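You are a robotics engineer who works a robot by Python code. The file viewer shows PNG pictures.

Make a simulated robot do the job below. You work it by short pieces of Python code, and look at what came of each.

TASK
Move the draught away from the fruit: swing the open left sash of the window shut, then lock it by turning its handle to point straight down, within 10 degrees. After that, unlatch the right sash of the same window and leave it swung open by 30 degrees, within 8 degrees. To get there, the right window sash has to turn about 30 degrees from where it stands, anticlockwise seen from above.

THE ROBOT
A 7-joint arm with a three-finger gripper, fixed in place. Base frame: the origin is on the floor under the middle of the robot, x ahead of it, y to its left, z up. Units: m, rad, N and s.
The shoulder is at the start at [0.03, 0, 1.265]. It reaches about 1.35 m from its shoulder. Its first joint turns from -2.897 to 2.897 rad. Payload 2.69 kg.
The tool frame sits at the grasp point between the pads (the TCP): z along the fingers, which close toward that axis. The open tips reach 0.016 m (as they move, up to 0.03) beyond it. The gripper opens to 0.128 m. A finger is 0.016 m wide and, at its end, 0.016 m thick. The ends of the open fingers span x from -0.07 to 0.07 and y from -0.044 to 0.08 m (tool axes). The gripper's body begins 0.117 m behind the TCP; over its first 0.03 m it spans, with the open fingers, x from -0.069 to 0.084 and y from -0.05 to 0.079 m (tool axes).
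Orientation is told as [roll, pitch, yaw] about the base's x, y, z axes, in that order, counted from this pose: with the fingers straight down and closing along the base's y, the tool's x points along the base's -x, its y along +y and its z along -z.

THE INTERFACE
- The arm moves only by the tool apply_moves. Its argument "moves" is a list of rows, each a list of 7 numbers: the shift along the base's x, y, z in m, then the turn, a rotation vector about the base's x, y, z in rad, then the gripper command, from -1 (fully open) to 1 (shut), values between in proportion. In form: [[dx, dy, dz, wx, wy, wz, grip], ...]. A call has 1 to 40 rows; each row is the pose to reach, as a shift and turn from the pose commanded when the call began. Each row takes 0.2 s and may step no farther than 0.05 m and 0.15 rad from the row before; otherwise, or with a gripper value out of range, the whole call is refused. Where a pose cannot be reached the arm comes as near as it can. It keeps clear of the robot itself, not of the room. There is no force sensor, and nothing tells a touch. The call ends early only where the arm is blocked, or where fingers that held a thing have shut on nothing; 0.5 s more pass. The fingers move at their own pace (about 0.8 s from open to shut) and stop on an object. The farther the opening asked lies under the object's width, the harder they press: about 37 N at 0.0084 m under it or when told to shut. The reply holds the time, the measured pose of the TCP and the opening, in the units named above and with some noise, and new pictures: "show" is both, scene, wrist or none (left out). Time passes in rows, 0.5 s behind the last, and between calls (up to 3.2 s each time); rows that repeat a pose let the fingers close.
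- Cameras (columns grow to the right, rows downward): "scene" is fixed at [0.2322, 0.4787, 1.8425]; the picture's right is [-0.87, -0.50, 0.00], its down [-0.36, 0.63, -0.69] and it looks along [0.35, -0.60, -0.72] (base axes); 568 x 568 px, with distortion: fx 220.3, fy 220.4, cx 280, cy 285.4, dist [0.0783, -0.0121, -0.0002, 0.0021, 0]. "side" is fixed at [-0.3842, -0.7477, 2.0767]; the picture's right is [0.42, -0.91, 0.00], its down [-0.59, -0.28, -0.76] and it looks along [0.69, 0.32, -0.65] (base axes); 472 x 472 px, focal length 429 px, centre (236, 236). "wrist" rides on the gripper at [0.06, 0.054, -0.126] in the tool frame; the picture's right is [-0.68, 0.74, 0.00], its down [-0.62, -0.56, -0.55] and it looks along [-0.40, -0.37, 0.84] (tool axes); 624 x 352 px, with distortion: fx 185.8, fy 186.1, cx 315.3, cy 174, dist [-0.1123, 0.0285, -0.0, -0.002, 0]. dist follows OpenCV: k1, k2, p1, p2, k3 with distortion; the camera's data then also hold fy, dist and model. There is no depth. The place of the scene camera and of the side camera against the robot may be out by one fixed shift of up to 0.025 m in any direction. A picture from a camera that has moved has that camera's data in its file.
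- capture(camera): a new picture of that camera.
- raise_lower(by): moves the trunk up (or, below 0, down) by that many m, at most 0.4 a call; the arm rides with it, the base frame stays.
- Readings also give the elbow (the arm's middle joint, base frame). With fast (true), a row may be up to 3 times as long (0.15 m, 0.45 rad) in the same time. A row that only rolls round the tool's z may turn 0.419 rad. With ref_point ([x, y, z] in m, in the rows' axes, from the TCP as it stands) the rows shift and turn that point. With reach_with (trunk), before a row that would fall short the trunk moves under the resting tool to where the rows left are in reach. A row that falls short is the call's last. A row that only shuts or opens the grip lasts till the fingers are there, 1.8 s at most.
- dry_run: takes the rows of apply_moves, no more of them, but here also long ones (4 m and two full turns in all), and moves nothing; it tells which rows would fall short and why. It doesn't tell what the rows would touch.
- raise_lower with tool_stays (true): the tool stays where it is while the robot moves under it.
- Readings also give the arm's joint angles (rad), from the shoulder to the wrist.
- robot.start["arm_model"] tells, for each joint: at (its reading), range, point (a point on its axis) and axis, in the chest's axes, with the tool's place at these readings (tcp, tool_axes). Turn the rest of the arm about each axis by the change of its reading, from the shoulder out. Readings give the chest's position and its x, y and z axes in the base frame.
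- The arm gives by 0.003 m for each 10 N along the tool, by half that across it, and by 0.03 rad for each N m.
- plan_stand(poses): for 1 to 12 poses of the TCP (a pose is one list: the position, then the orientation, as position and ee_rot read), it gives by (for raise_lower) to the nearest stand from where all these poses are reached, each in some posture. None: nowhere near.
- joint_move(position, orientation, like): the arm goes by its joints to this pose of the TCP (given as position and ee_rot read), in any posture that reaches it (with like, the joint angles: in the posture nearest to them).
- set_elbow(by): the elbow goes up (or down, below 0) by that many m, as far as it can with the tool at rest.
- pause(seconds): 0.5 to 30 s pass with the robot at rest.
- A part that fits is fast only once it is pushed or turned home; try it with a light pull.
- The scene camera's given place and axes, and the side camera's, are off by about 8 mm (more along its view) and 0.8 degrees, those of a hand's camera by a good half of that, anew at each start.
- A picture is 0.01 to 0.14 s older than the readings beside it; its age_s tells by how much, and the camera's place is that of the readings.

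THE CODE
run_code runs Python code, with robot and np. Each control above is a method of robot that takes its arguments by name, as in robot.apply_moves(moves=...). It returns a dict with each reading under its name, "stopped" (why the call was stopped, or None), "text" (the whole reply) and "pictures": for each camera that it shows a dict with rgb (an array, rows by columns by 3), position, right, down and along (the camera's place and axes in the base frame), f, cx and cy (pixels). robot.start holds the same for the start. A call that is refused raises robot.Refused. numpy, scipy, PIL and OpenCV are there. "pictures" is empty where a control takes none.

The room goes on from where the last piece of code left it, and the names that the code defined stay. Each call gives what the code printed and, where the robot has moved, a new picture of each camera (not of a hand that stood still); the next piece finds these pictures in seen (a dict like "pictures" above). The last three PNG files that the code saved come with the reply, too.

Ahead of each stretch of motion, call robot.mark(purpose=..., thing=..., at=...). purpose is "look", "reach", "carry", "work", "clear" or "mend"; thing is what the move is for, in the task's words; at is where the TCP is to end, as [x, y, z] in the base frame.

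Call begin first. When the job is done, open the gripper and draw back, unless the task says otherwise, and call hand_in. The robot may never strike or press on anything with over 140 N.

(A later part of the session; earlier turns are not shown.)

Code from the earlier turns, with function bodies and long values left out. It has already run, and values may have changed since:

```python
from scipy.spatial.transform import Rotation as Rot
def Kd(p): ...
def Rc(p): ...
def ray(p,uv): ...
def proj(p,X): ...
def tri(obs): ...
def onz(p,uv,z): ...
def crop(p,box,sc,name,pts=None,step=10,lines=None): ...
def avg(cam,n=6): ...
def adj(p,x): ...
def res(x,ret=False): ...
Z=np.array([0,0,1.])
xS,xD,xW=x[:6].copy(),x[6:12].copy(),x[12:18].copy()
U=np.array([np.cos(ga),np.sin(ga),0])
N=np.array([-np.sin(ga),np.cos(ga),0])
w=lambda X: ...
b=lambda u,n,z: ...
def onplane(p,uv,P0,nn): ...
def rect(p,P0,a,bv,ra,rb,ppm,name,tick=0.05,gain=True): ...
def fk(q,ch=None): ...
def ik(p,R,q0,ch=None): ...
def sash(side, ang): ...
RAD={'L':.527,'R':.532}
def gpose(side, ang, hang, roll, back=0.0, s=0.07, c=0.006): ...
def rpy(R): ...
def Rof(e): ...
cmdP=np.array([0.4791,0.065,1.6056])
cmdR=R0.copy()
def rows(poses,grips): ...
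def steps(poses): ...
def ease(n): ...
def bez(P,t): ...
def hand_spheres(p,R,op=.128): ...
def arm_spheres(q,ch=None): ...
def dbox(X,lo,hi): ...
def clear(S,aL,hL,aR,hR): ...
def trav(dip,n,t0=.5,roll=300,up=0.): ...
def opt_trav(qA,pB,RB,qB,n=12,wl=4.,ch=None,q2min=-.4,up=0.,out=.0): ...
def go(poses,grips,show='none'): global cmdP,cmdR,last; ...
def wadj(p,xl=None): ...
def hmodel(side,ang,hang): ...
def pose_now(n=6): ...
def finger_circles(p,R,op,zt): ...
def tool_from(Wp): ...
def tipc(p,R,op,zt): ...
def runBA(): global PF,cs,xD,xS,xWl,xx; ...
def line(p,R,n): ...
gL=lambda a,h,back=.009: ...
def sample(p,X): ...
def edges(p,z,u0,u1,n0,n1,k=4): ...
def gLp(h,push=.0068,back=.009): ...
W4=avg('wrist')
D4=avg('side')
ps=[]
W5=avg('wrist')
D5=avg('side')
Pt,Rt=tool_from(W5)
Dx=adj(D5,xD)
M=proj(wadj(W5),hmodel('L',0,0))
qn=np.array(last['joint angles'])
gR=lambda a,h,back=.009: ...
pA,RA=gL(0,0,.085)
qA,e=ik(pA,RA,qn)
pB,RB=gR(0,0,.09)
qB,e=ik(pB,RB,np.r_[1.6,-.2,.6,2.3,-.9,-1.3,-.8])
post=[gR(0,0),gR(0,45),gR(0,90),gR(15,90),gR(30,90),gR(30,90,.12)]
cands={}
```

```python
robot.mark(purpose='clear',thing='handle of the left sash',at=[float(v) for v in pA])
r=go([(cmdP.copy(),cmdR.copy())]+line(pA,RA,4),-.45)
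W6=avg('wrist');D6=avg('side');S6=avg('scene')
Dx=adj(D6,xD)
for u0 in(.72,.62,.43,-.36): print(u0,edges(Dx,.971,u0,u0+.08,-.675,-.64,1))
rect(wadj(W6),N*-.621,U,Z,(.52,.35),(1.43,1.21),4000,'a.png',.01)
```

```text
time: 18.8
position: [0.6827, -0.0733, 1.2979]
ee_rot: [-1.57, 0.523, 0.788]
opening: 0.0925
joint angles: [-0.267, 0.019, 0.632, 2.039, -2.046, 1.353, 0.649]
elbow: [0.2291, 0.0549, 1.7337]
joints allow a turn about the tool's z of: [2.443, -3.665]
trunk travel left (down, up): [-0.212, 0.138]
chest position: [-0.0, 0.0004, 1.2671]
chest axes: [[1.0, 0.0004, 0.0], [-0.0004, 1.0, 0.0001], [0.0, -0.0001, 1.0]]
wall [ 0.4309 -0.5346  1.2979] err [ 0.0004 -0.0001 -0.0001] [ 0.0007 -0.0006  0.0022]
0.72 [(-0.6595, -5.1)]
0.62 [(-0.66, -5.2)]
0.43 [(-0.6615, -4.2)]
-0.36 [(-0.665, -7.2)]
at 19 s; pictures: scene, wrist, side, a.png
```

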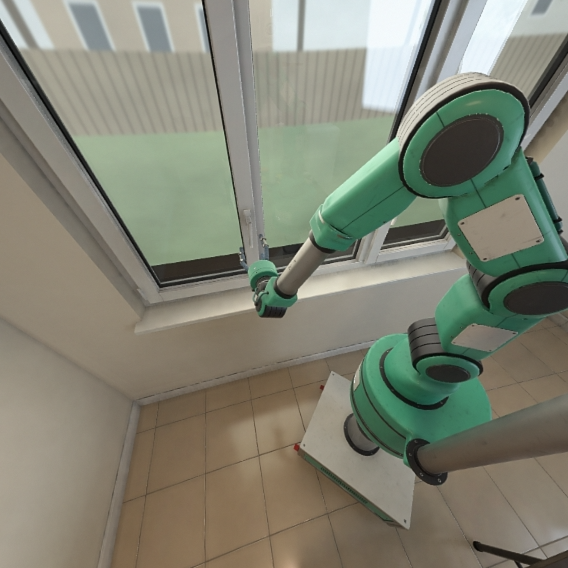

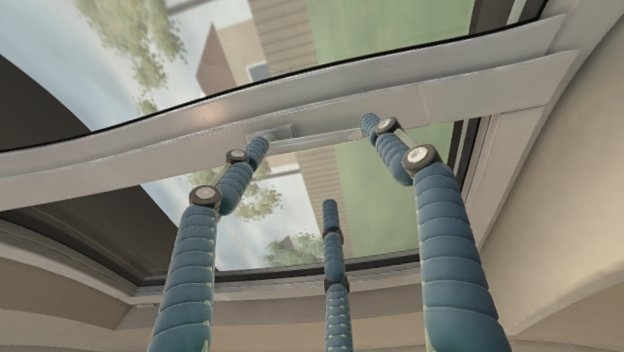

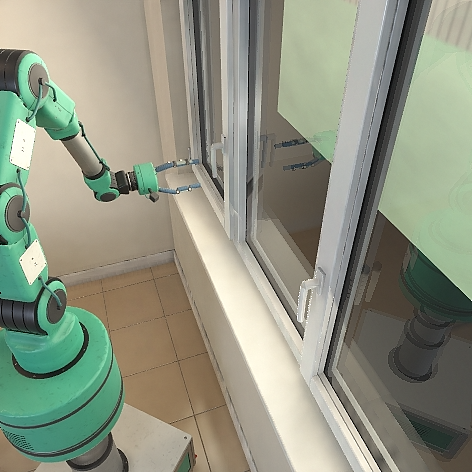

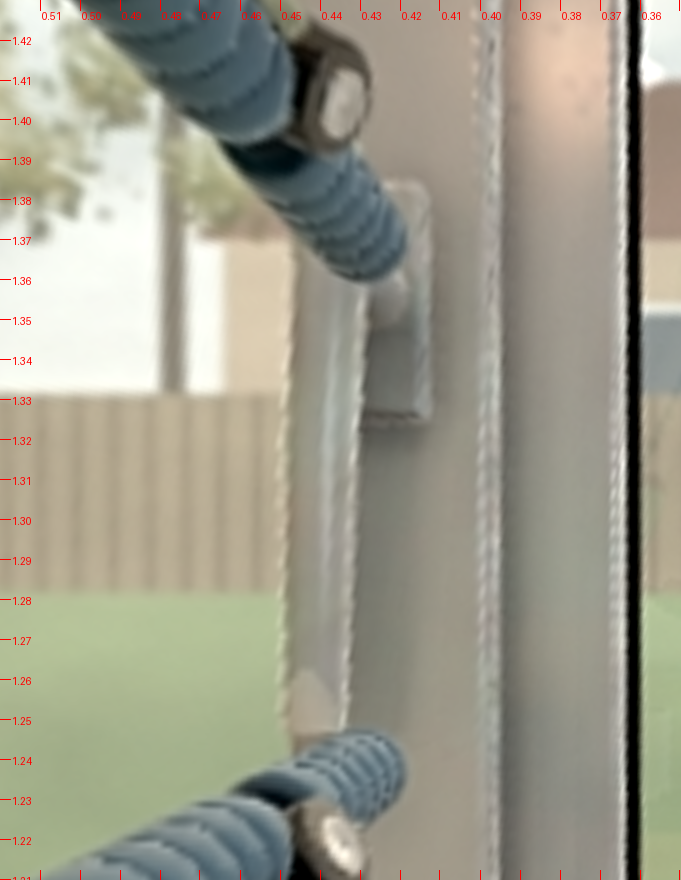

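```python
from scipy.interpolate import CubicSpline
qA,e=ik(pA,RA,np.array(last['joint angles']))
Q=opt_trav(qA,pB,RB,qB,q2min=-.37,out=-.008,up=-.005)
sp=CubicSpline(np.linspace(0,1,13),np.vstack([qA,Q]))
ps=[fk(sp(t))[:2] for t in ease(24)];ps[-1]=(pB,RB)
print(steps(ps),min(clear(hand_spheres(p,R,.093),0,0,0,0) for p,R in ps))
txt=robot.dry_run(moves=rows(ps+post,-.45))['text'];print(txt)
if txt.startswith('every row'):
    robot.mark(purpose='reach',thing='handle of the right sash',at=[float(v) for v in gR(0,0)[0]])
    r=go(ps,-.45)
    W7=avg('wrist');D7=avg('side');S7=avg('scene')
    M=proj(wadj(W7),hmodel('R',.2,0))
    crop(W7,(150,40,480,300),4,'a.png',pts=M,lines=[M],step=20)
```

```text
(np.float64(0.04066070912178216), 0.11277902131316145) 0.03482426767202238
every row is in reach
time: 25.1
position: [0.2145, -0.5375, 1.2995]
ee_rot: [-1.567, -0.522, 0.787]
opening: 0.0925
joint angles: [1.611, -0.291, 0.796, 2.222, -0.874, -1.292, -0.735]
elbow: [0.0252, -0.0942, 1.7505]
joints allow a turn about the tool's z of: [3.84, -0.873]
trunk travel left (down, up): [-0.212, 0.138]
chest position: [-0.0005, -0.0002, 1.2627]
chest axes: [[1.0, 0.0004, 0.0], [-0.0004, 1.0, -0.0002], [0.0, 0.0002, 1.0]]
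wall [-0.2284 -0.5317  1.2995] err [-0.0004  0.0009  0.0015] [0.0033 0.0016 0.    ]
at 25 s; pictures: scene, wrist, side, a.png
```

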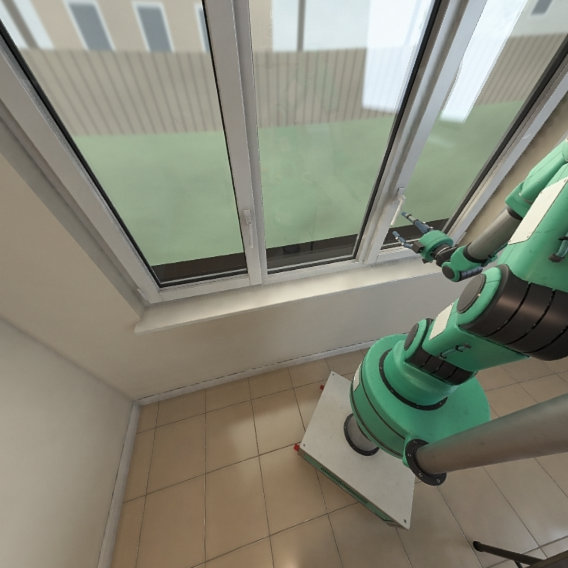

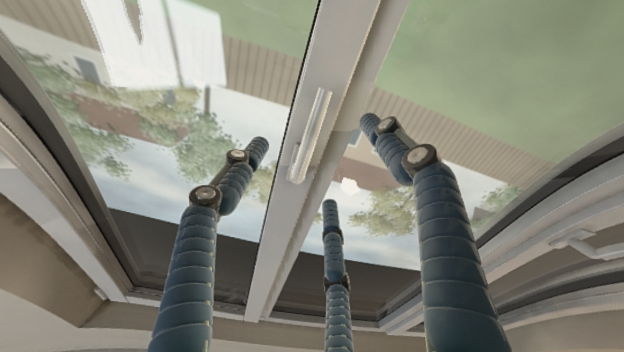

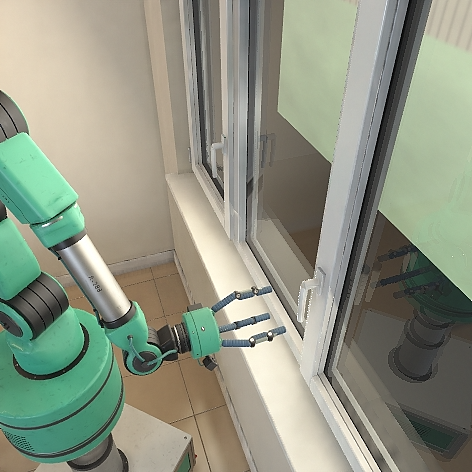

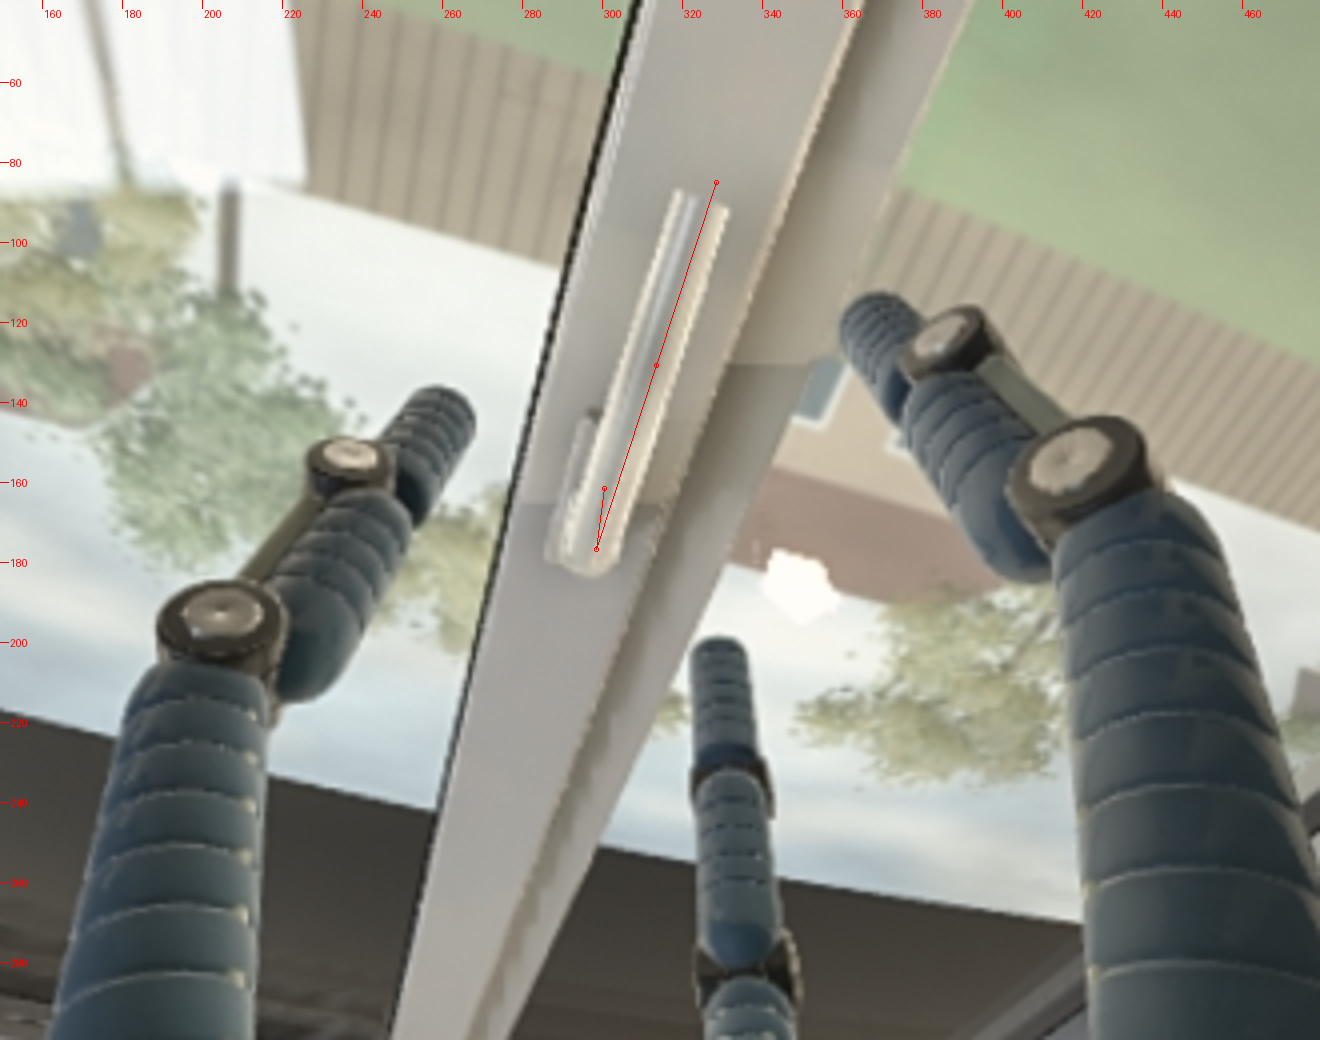

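```python
Wx=wadj(W7);Dx=adj(D7,xD);Sx=adj(S7,xS)
print('tip',w(tri([(Wx,(325.3,89)),(Dx,(299.5,321))])[0]),'elbow',w(tri([(Wx,(297,176)),(Dx,(303.5,285))])[0]))
Pt,Rt=tool_from(W7);print(w(Pt),w(Pt-cmdP),w(Rot.from_matrix(Rt@cmdR.T).as_rotvec()))
rect(Wx,N*-.6235,U,Z,(-.15,-.32),(1.43,1.21),4000,'a.png',.01)
crop(D7,(230,255,340,350),10,'b.png',lines=[proj(Dx,L) for L in finger_circles(Pt,Rt,.0925,.024)]+[proj(Dx,hmodel('R',.2,0))])
test=[gR(0,0)]+[gR(0,h) for h in np.linspace(6,93,16)]+[gR(a,90) for a in np.linspace(2,30,15)]+[gR(30,90,k) for k in(.05,.09,.13)]
print(robot.dry_run(moves=rows(test,1))['text'])
# hinge from three views
print('hinge top',w(onz(Sx,(464.7,232),1.0777)),'upper hinge',w(onplane(Wx,(101,293),N*-.6665,N)))
print('L hinge from side',w(tri([(Sx,(137.8,289)),(Dx,(189,147.5))])[0]))
```

```text
tip [-0.2363 -0.6216  1.2481] elbow [-0.2344 -0.6217  1.3676]
[-0.227  -0.5321  1.3002] [0.001  0.0005 0.0022] [0.002  0.0005 0.0014]
every row is in reach
hinge top [-0.7676 -0.6663  1.0777] upper hinge [-0.7694 -0.6665  2.0941]
L hinge from side [ 0.9605 -0.6543  1.0832]
at 25 s; pictures: scene, wrist, side, a.png, b.png
```

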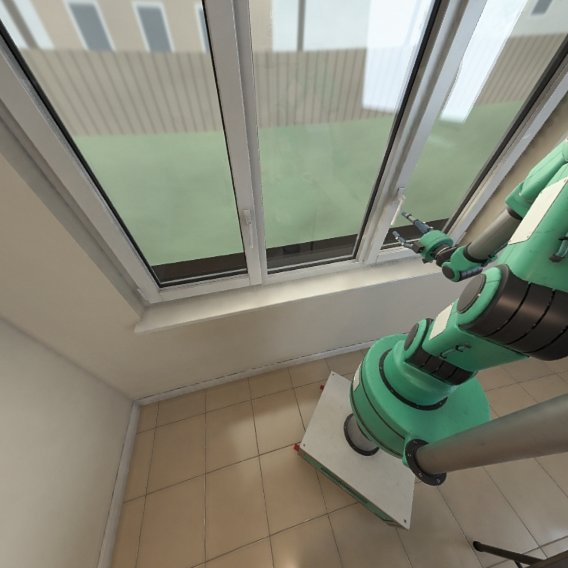

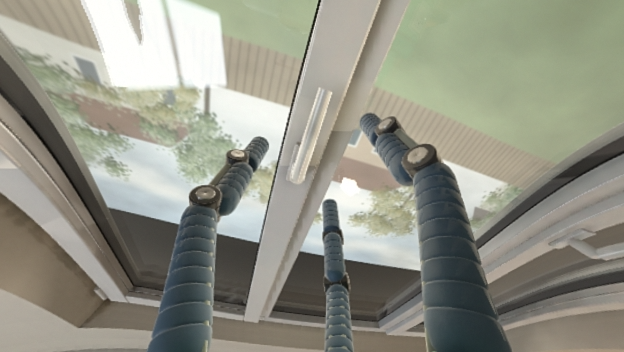

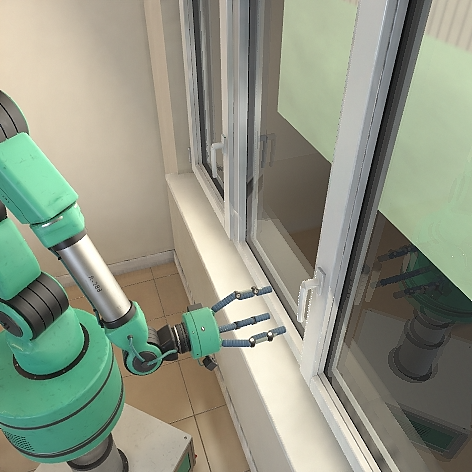

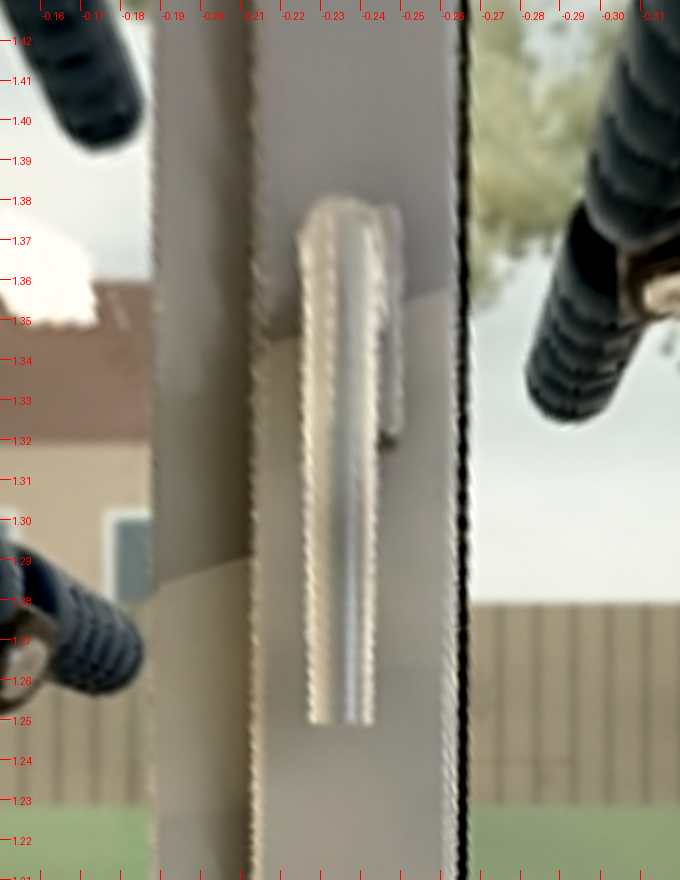

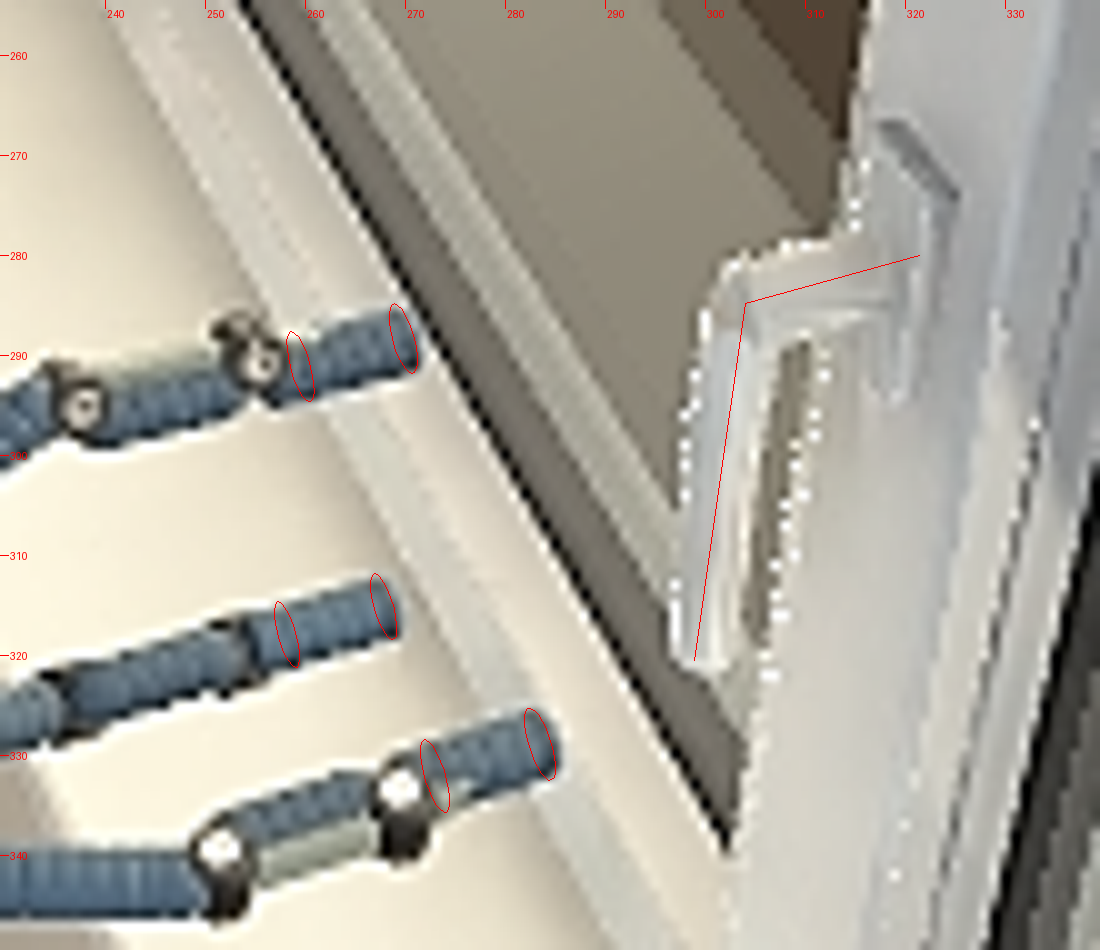

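```python
HR=b(-.765,-.667,0);RAD['R']=.530
gR=lambda a,h,back=.008:gpose('R',a+.2,h,300,back,c=.0053)
ps=line(*gR(0,0),6)
r=go(ps+[ps[-1]],list(np.linspace(-.45,-.15,6))+[1])
W8=avg('wrist');D8=avg('side')
Pt,Rt=tool_from(W8);print(w(Pt),w(Pt-cmdP),w(Rot.from_matrix(Rt@cmdR.T).as_rotvec()))
M=proj(wadj(W8),hmodel('R',.2,0))
crop(W8,(150,40,480,300),4,'a.png',pts=M,lines=[M],step=20)
crop(D8,(230,255,340,350),10,'b.png')
```

```text
time: 27.5
position: [0.2712, -0.5966, 1.2974]
ee_rot: [-1.569, -0.524, 0.789]
opening: 0.026
joint angles: [1.466, -0.199, 0.796, 2.091, -0.738, -1.223, -0.749]
elbow: [0.0434, -0.1369, 1.7342]
joints allow a turn about the tool's z of: [3.84, -2.269]
trunk travel left (down, up): [-0.212, 0.138]
chest position: [-0.0005, -0.0005, 1.2627]
chest axes: [[1.0, 0.0004, 0.0], [-0.0004, 1.0, 0.0001], [0.0, -0.0001, 1.0]]
wall [-0.2301 -0.6136  1.2974] err [-0.0002  0.0005 -0.0006] [ 0.0016 -0.0004  0.001 ]
[-0.2297 -0.6129  1.299 ] [0.0002 0.0013 0.001 ] [-0.0001 -0.0005  0.0027]
at 28 s; pictures: scene, wrist, side, a.png, b.png
```

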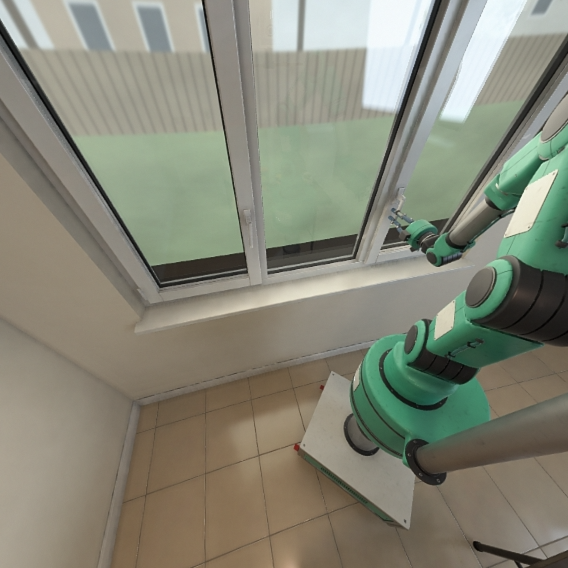

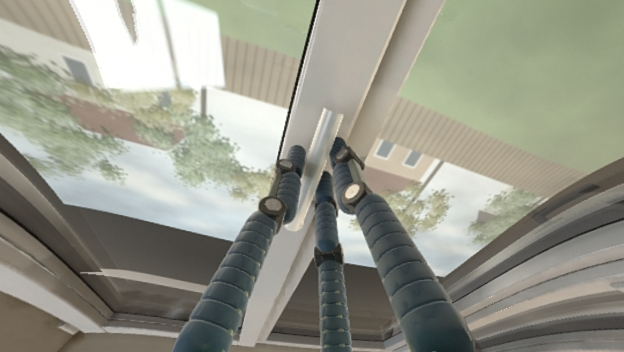

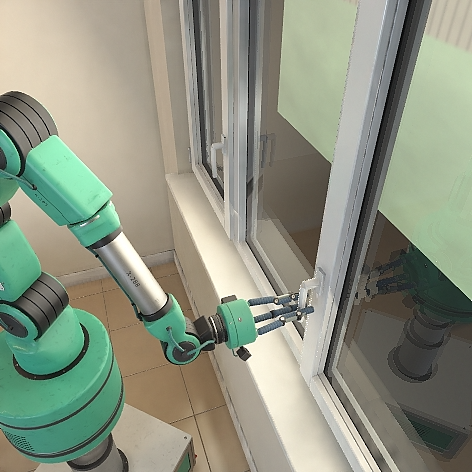

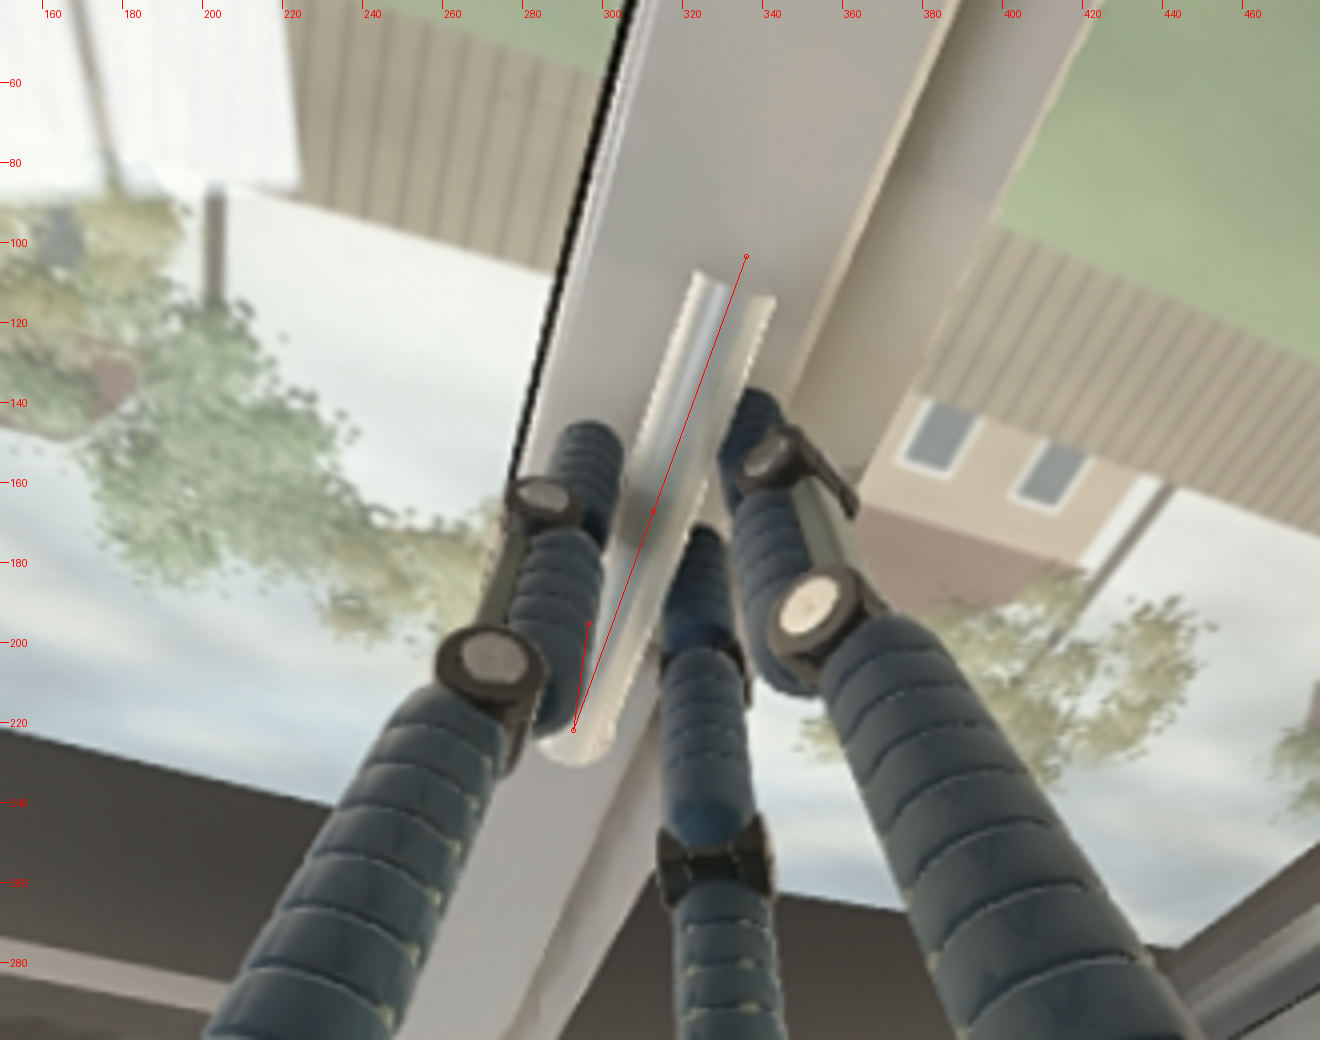

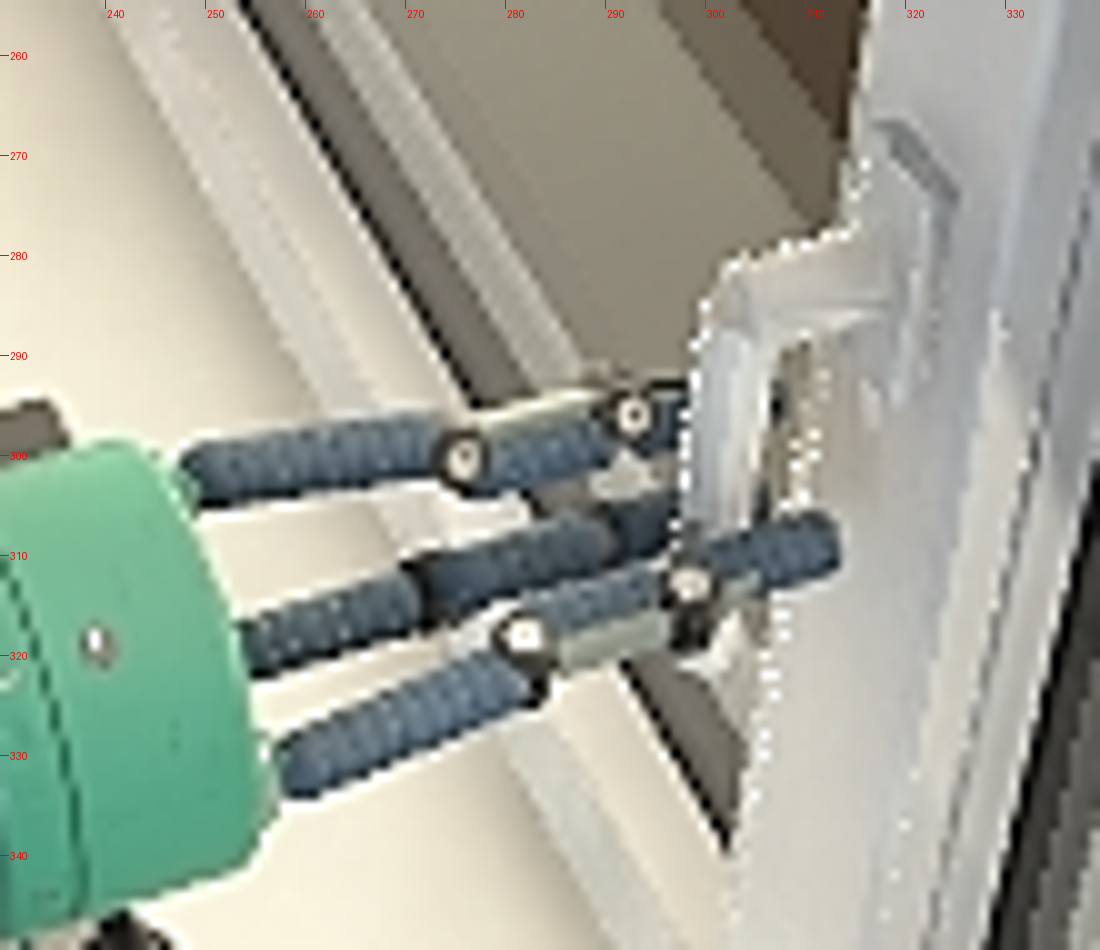

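```python
robot.mark(purpose='work',thing='handle of the right sash',at=[float(v) for v in gR(0,91)[0]])
r=go([gR(0,h) for h in(2.5,7)],1)
lag=np.degrees(abs(w(Rot.from_matrix(Rof(r['ee_rot'])@cmdR.T).as_rotvec())[1]));moved=np.degrees((-.2299-w(r['position'])[0])/.07);print('lag',lag,'moved',moved)
if not r['stopped'] and moved>2.5 and r['opening']<.029:
    r=go([gR(0,7+84*t) for t in ease(16)],1)
W9=avg('wrist');D9=avg('side');S9=avg('scene')
Pt,Rt=tool_from(W9);print(w(Pt),w(Pt-cmdP),w(Rot.from_matrix(Rt@cmdR.T).as_rotvec()))
rect(wadj(W9),N*-.6225,U,Z,(-.17,-.41),(1.45,1.29),4000,'a.png',.01)
crop(D9,(250,255,360,350),10,'b.png')
print(edges(adj(D9,xD),.971,-.36,-.28,-.675,-.64,1))
```

```text
time: 28.5
position: [0.2685, -0.5985, 1.2982]
ee_rot: [-1.57, -0.456, 0.796]
opening: 0.0258
joint angles: [1.478, -0.197, 0.805, 2.077, -0.756, -1.227, -0.808]
elbow: [0.0437, -0.1402, 1.7344]
joints allow a turn about the tool's z of: [3.84, -2.094]
trunk travel left (down, up): [-0.212, 0.138]
chest position: [-0.0002, 0.0002, 1.2627]
chest axes: [[1.0, 0.0004, -0.0003], [-0.0004, 1.0, -0.0005], [0.0003, 0.0005, 1.0]]
wall [-0.2333 -0.6131  1.2982] err [0.0051 0.0011 0.0003] [ 0.0011 -0.0546  0.0074]
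lag 3.126512436280688 moved 2.819965498219936
time: 32.0
position: [0.2172, -0.6504, 1.3611]
ee_rot: [-1.541, 1.047, 0.81]
opening: 0.0261
joint angles: [1.593, -0.339, 0.906, 1.892, -0.941, -1.107, -2.082]
elbow: [0.0292, -0.0957, 1.7326]
joints allow a turn about the tool's z of: [5.236, -0.698]
trunk travel left (down, up): [-0.212, 0.138]
chest position: [-0.0001, -0.0017, 1.2629]
chest axes: [[1.0, 0.0004, -0.0002], [-0.0004, 1.0, 0.0008], [0.0002, -0.0008, 1.0]]
wall [-0.3063 -0.6135  1.3611] err [-0.0011  0.0009 -0.0028] [ 0.0149 -0.0174 -0.0048]
[-0.304  -0.6137  1.3608] [ 0.0012  0.0007 -0.0031] [ 0.0155 -0.0208 -0.0048]
[(-0.665, -7.3)]
at 32 s; pictures: scene, wrist, side, a.png, b.png
```

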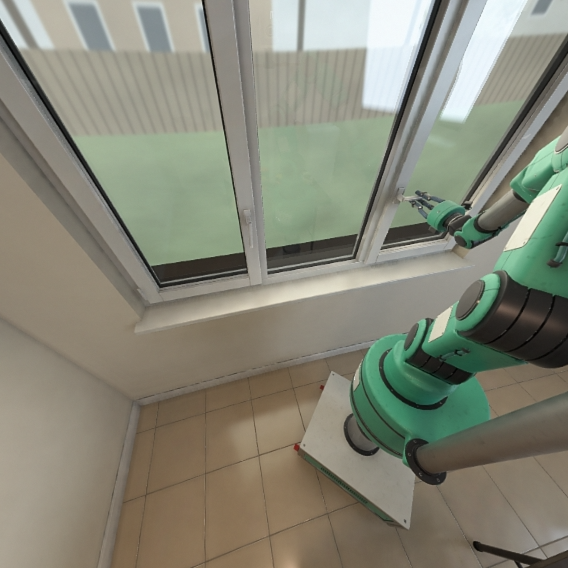

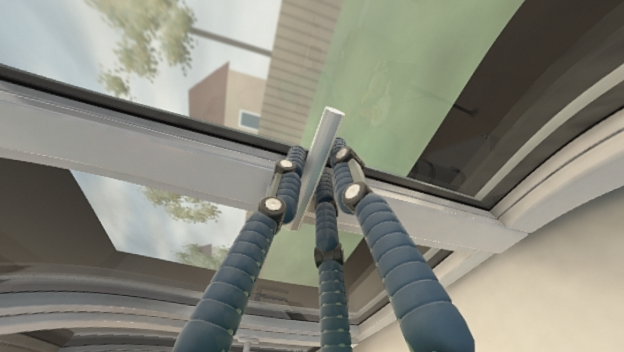

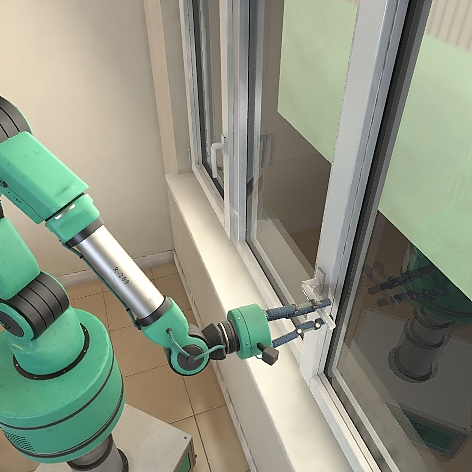

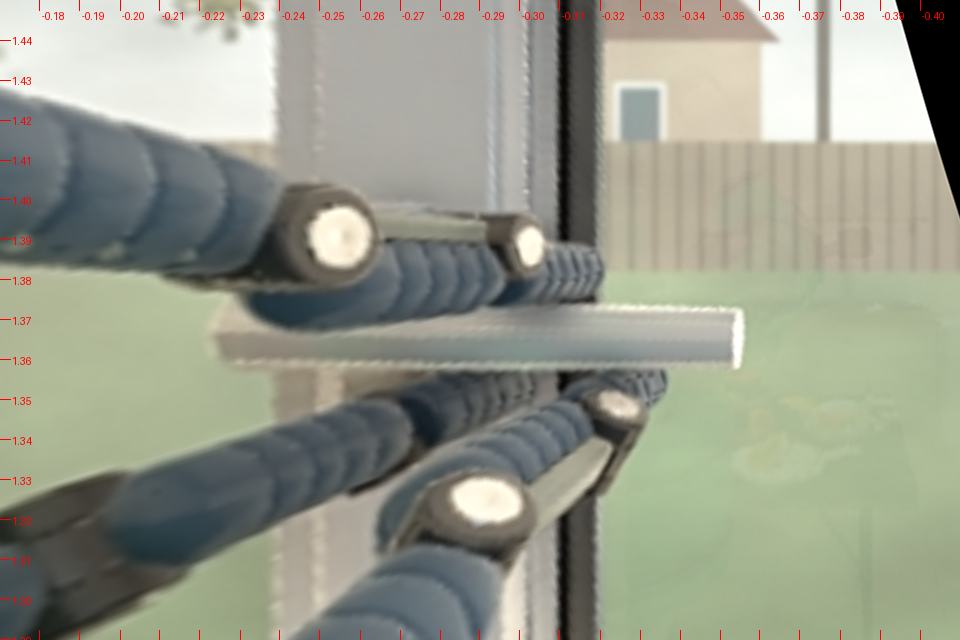

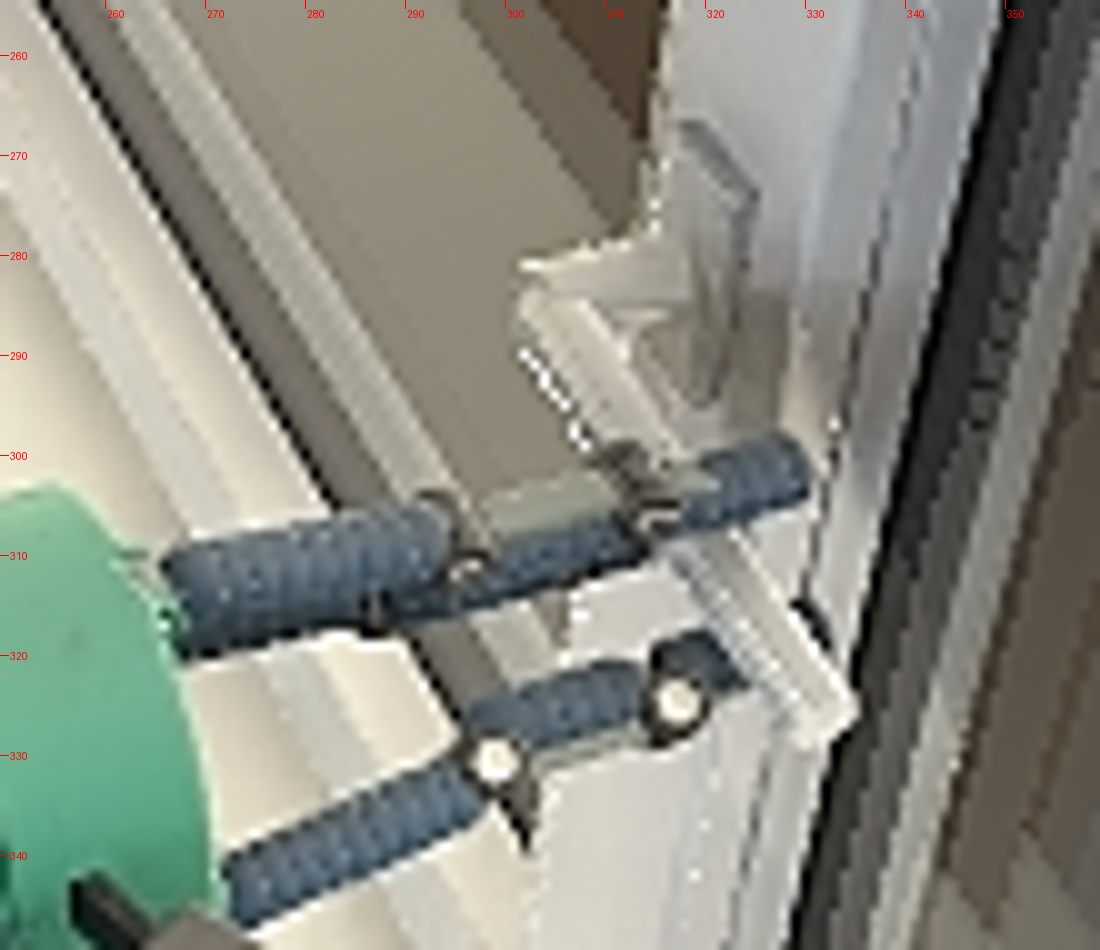

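```python
ps1=[gR(.4,90),gR(1.1,89.5)];ps2=[gR(1.1+29*t,89.5) for t in ease(18)]
txt=robot.dry_run(moves=rows(ps1+ps2+[gR(30.1,89.5,.13)],1))['text'];print(txt)
assert txt.startswith('every row')
robot.mark(purpose='work',thing='right sash',at=[float(v) for v in ps2[-1][0]])
r=go(ps1,1)
Dt=avg('side',3);ed=edges(adj(Dt,xD),.971,-.36,-.28,-.675,-.64,1);print(ed)
if not r['stopped'] and ed[0][0]>-.661:
    r=go(ps2,1)
W10=avg('wrist');D10=avg('side');S10=avg('scene')
Pt,Rt=tool_from(W10);print(w(Pt),w(Pt-cmdP),w(Rot.from_matrix(Rt@cmdR.T).as_rotvec()))
```

```text
every row is in reach
time: 32.9
position: [0.2105, -0.6446, 1.3621]
ee_rot: [-1.548, 1.036, 0.827]
opening: 0.0261
joint angles: [1.62, -0.337, 0.902, 1.895, -0.983, -1.134, -2.056]
elbow: [0.0241, -0.091, 1.7317]
joints allow a turn about the tool's z of: [5.236, -0.698]
trunk travel left (down, up): [-0.212, 0.138]
chest position: [-0.0001, -0.0017, 1.2629]
chest axes: [[1.0, 0.0004, -0.0002], [-0.0004, 1.0, 0.0008], [0.0002, -0.0008, 1.0]]
wall [-0.307  -0.6046  1.3621] err [-0.0007  0.0009  0.    ] [ 0.0117 -0.0021 -0.0007]
[(-0.6565, -7.6)]
time: 36.7
position: [-0.0016, -0.5536, 1.3617]
ee_rot: [-1.548, 1.035, 1.347]
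opening: 0.026
joint angles: [2.129, -0.099, 0.85, 1.644, -1.813, -1.773, -1.885]
elbow: [-0.0735, -0.164, 1.7068]
joints allow a turn about the tool's z of: [4.887, -1.222]
trunk travel left (down, up): [-0.212, 0.138]
chest position: [-0.0003, -0.0015, 1.2629]
chest axes: [[1.0, 0.0004, -0.0001], [-0.0004, 1.0, 0.0007], [0.0001, -0.0007, 1.0]]
wall [-0.3926 -0.3903  1.3617] err [ 0.0009  0.0005 -0.0004] [0.0117 0.0031 0.0131]
[-0.3912 -0.3899  1.3603] [ 0.0024  0.001  -0.0017] [0.0152 0.0019 0.0129]
at 37 s; pictures: scene, wrist, side
```

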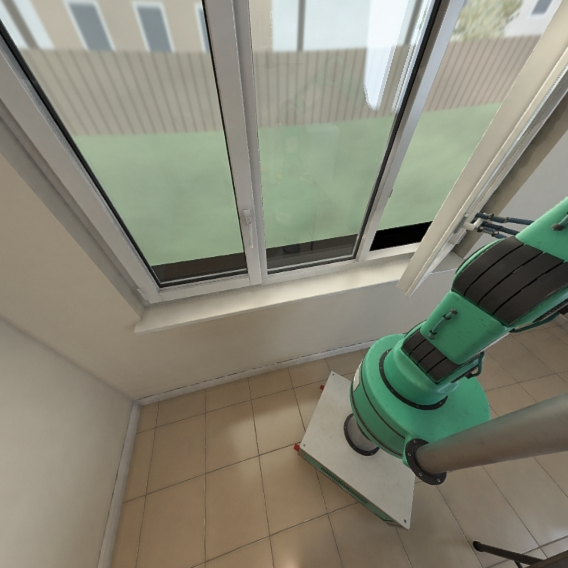

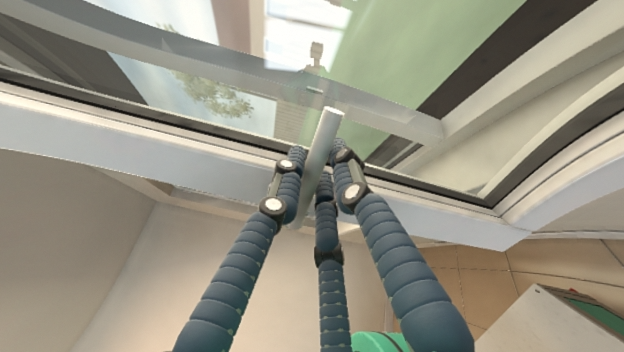

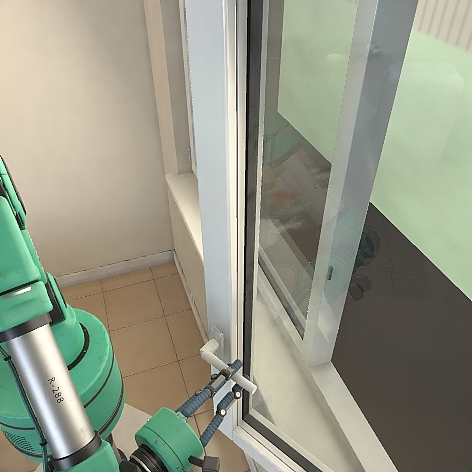

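```python
pE,RE=gR(30.1,89.5,.15)
ps=[(cmdP.copy(),cmdR.copy())]+line(pE,RE,7);gs=[-.45]+list(np.linspace(-.55,-1,7))
txt=robot.dry_run(moves=rows(ps,gs))['text'];print(txt)
assert txt.startswith('every row')
robot.mark(purpose='clear',thing='handle of the right sash',at=[float(v) for v in pE])
r=go(ps,gs)
W11=avg('wrist');D11=avg('side');S11=avg('scene')
Dx=adj(D11,xD);Sx=adj(S11,xS);Wx=wadj(W11)
def outline(side,a):
    H,e,n=sash(side,a);return np.array([H+e*t+Z*.971 for t in np.linspace(.15,.558,12)]+[H+e*.558+Z*z for z in np.linspace(.971,1.8,12)])
crop(D11,(150,250,350,472),5,'a.png',lines=[proj(Dx,outline('R',30.2)),proj(Dx,hmodel('R',30.2,90))])
crop(S11,(130,130,530,340),3,'b.png',lines=[proj(Sx,outline('R',30.2)),proj(Sx,outline('L',0))],step=20)
rect(Sx,N*-.621,U,Z,(.54,.33),(1.44,1.2),3000,'c.png',.02)
```

```text
every row is in reach
time: 39.4
position: [-0.1403, -0.5175, 1.3639]
ee_rot: [-1.567, 1.038, 1.314]
opening: 0.1281
joint angles: [2.351, 0.002, 0.829, 1.525, -1.957, -1.927, -1.895]
elbow: [-0.1366, -0.1674, 1.6907]
joints allow a turn about the tool's z of: [4.887, -1.222]
trunk travel left (down, up): [-0.212, 0.138]
chest position: [-0.0002, -0.0004, 1.262]
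chest axes: [[1.0, 0.0004, -0.0001], [-0.0004, 1.0, 0.0001], [0.0001, -0.0001, 1.0]]
wall [-0.4651 -0.2667  1.3639] err [0.     0.0015 0.0018] [ 0.0019  0.0006 -0.0035]
at 39 s; pictures: scene, wrist, side, a.png, b.png, c.png
```

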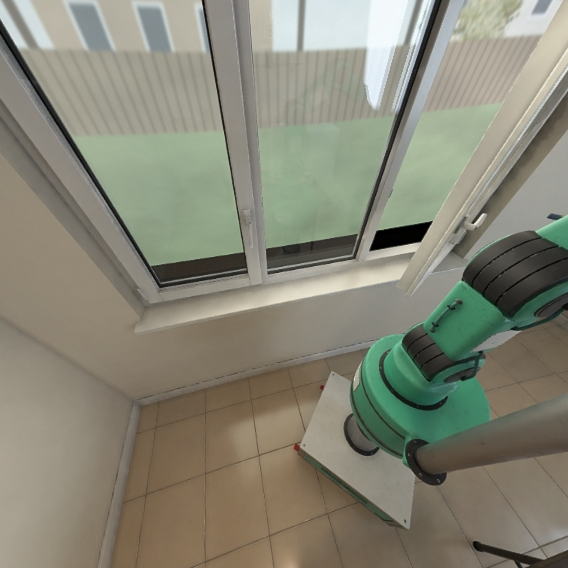

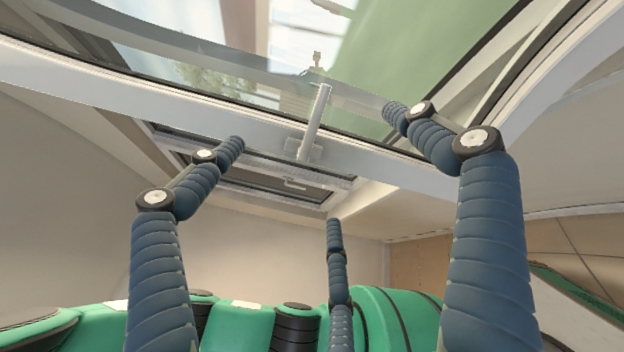

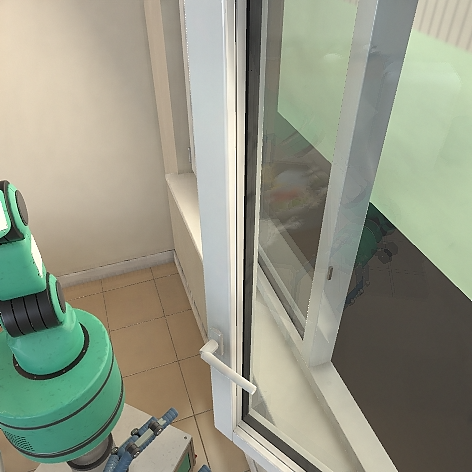

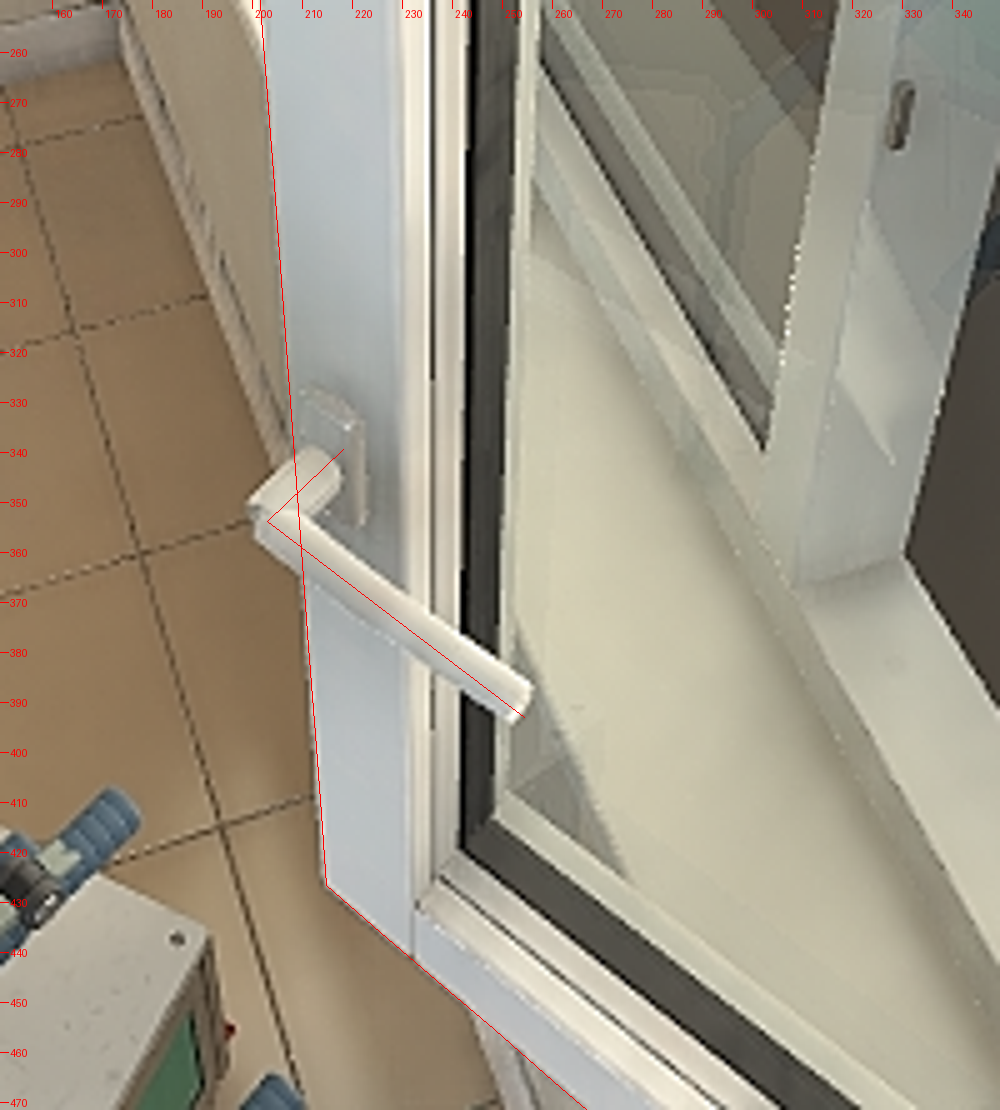

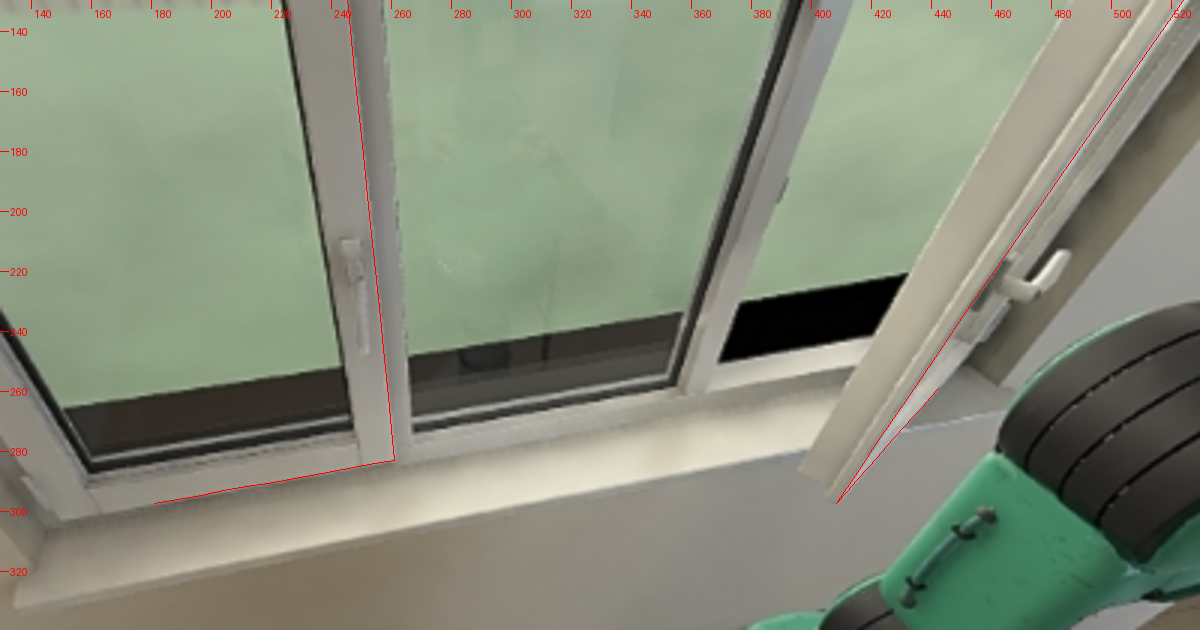

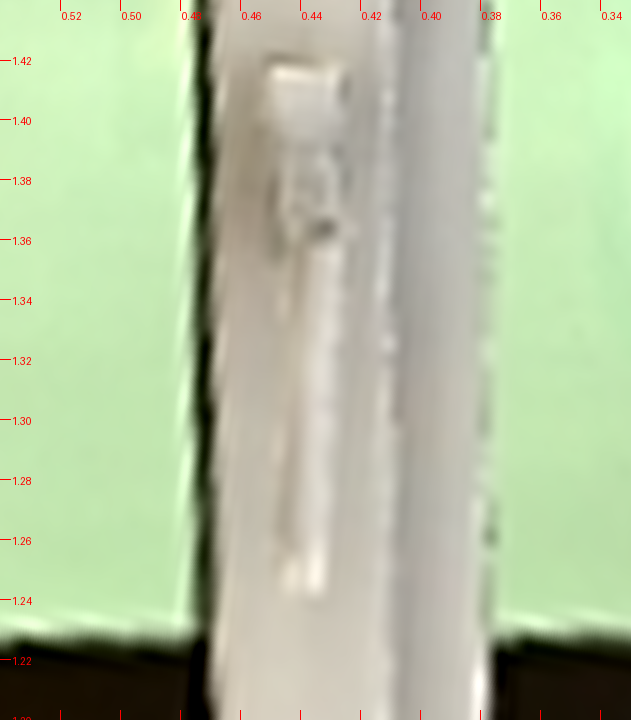

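Request:
hand_in()

```text
Handed in.
```

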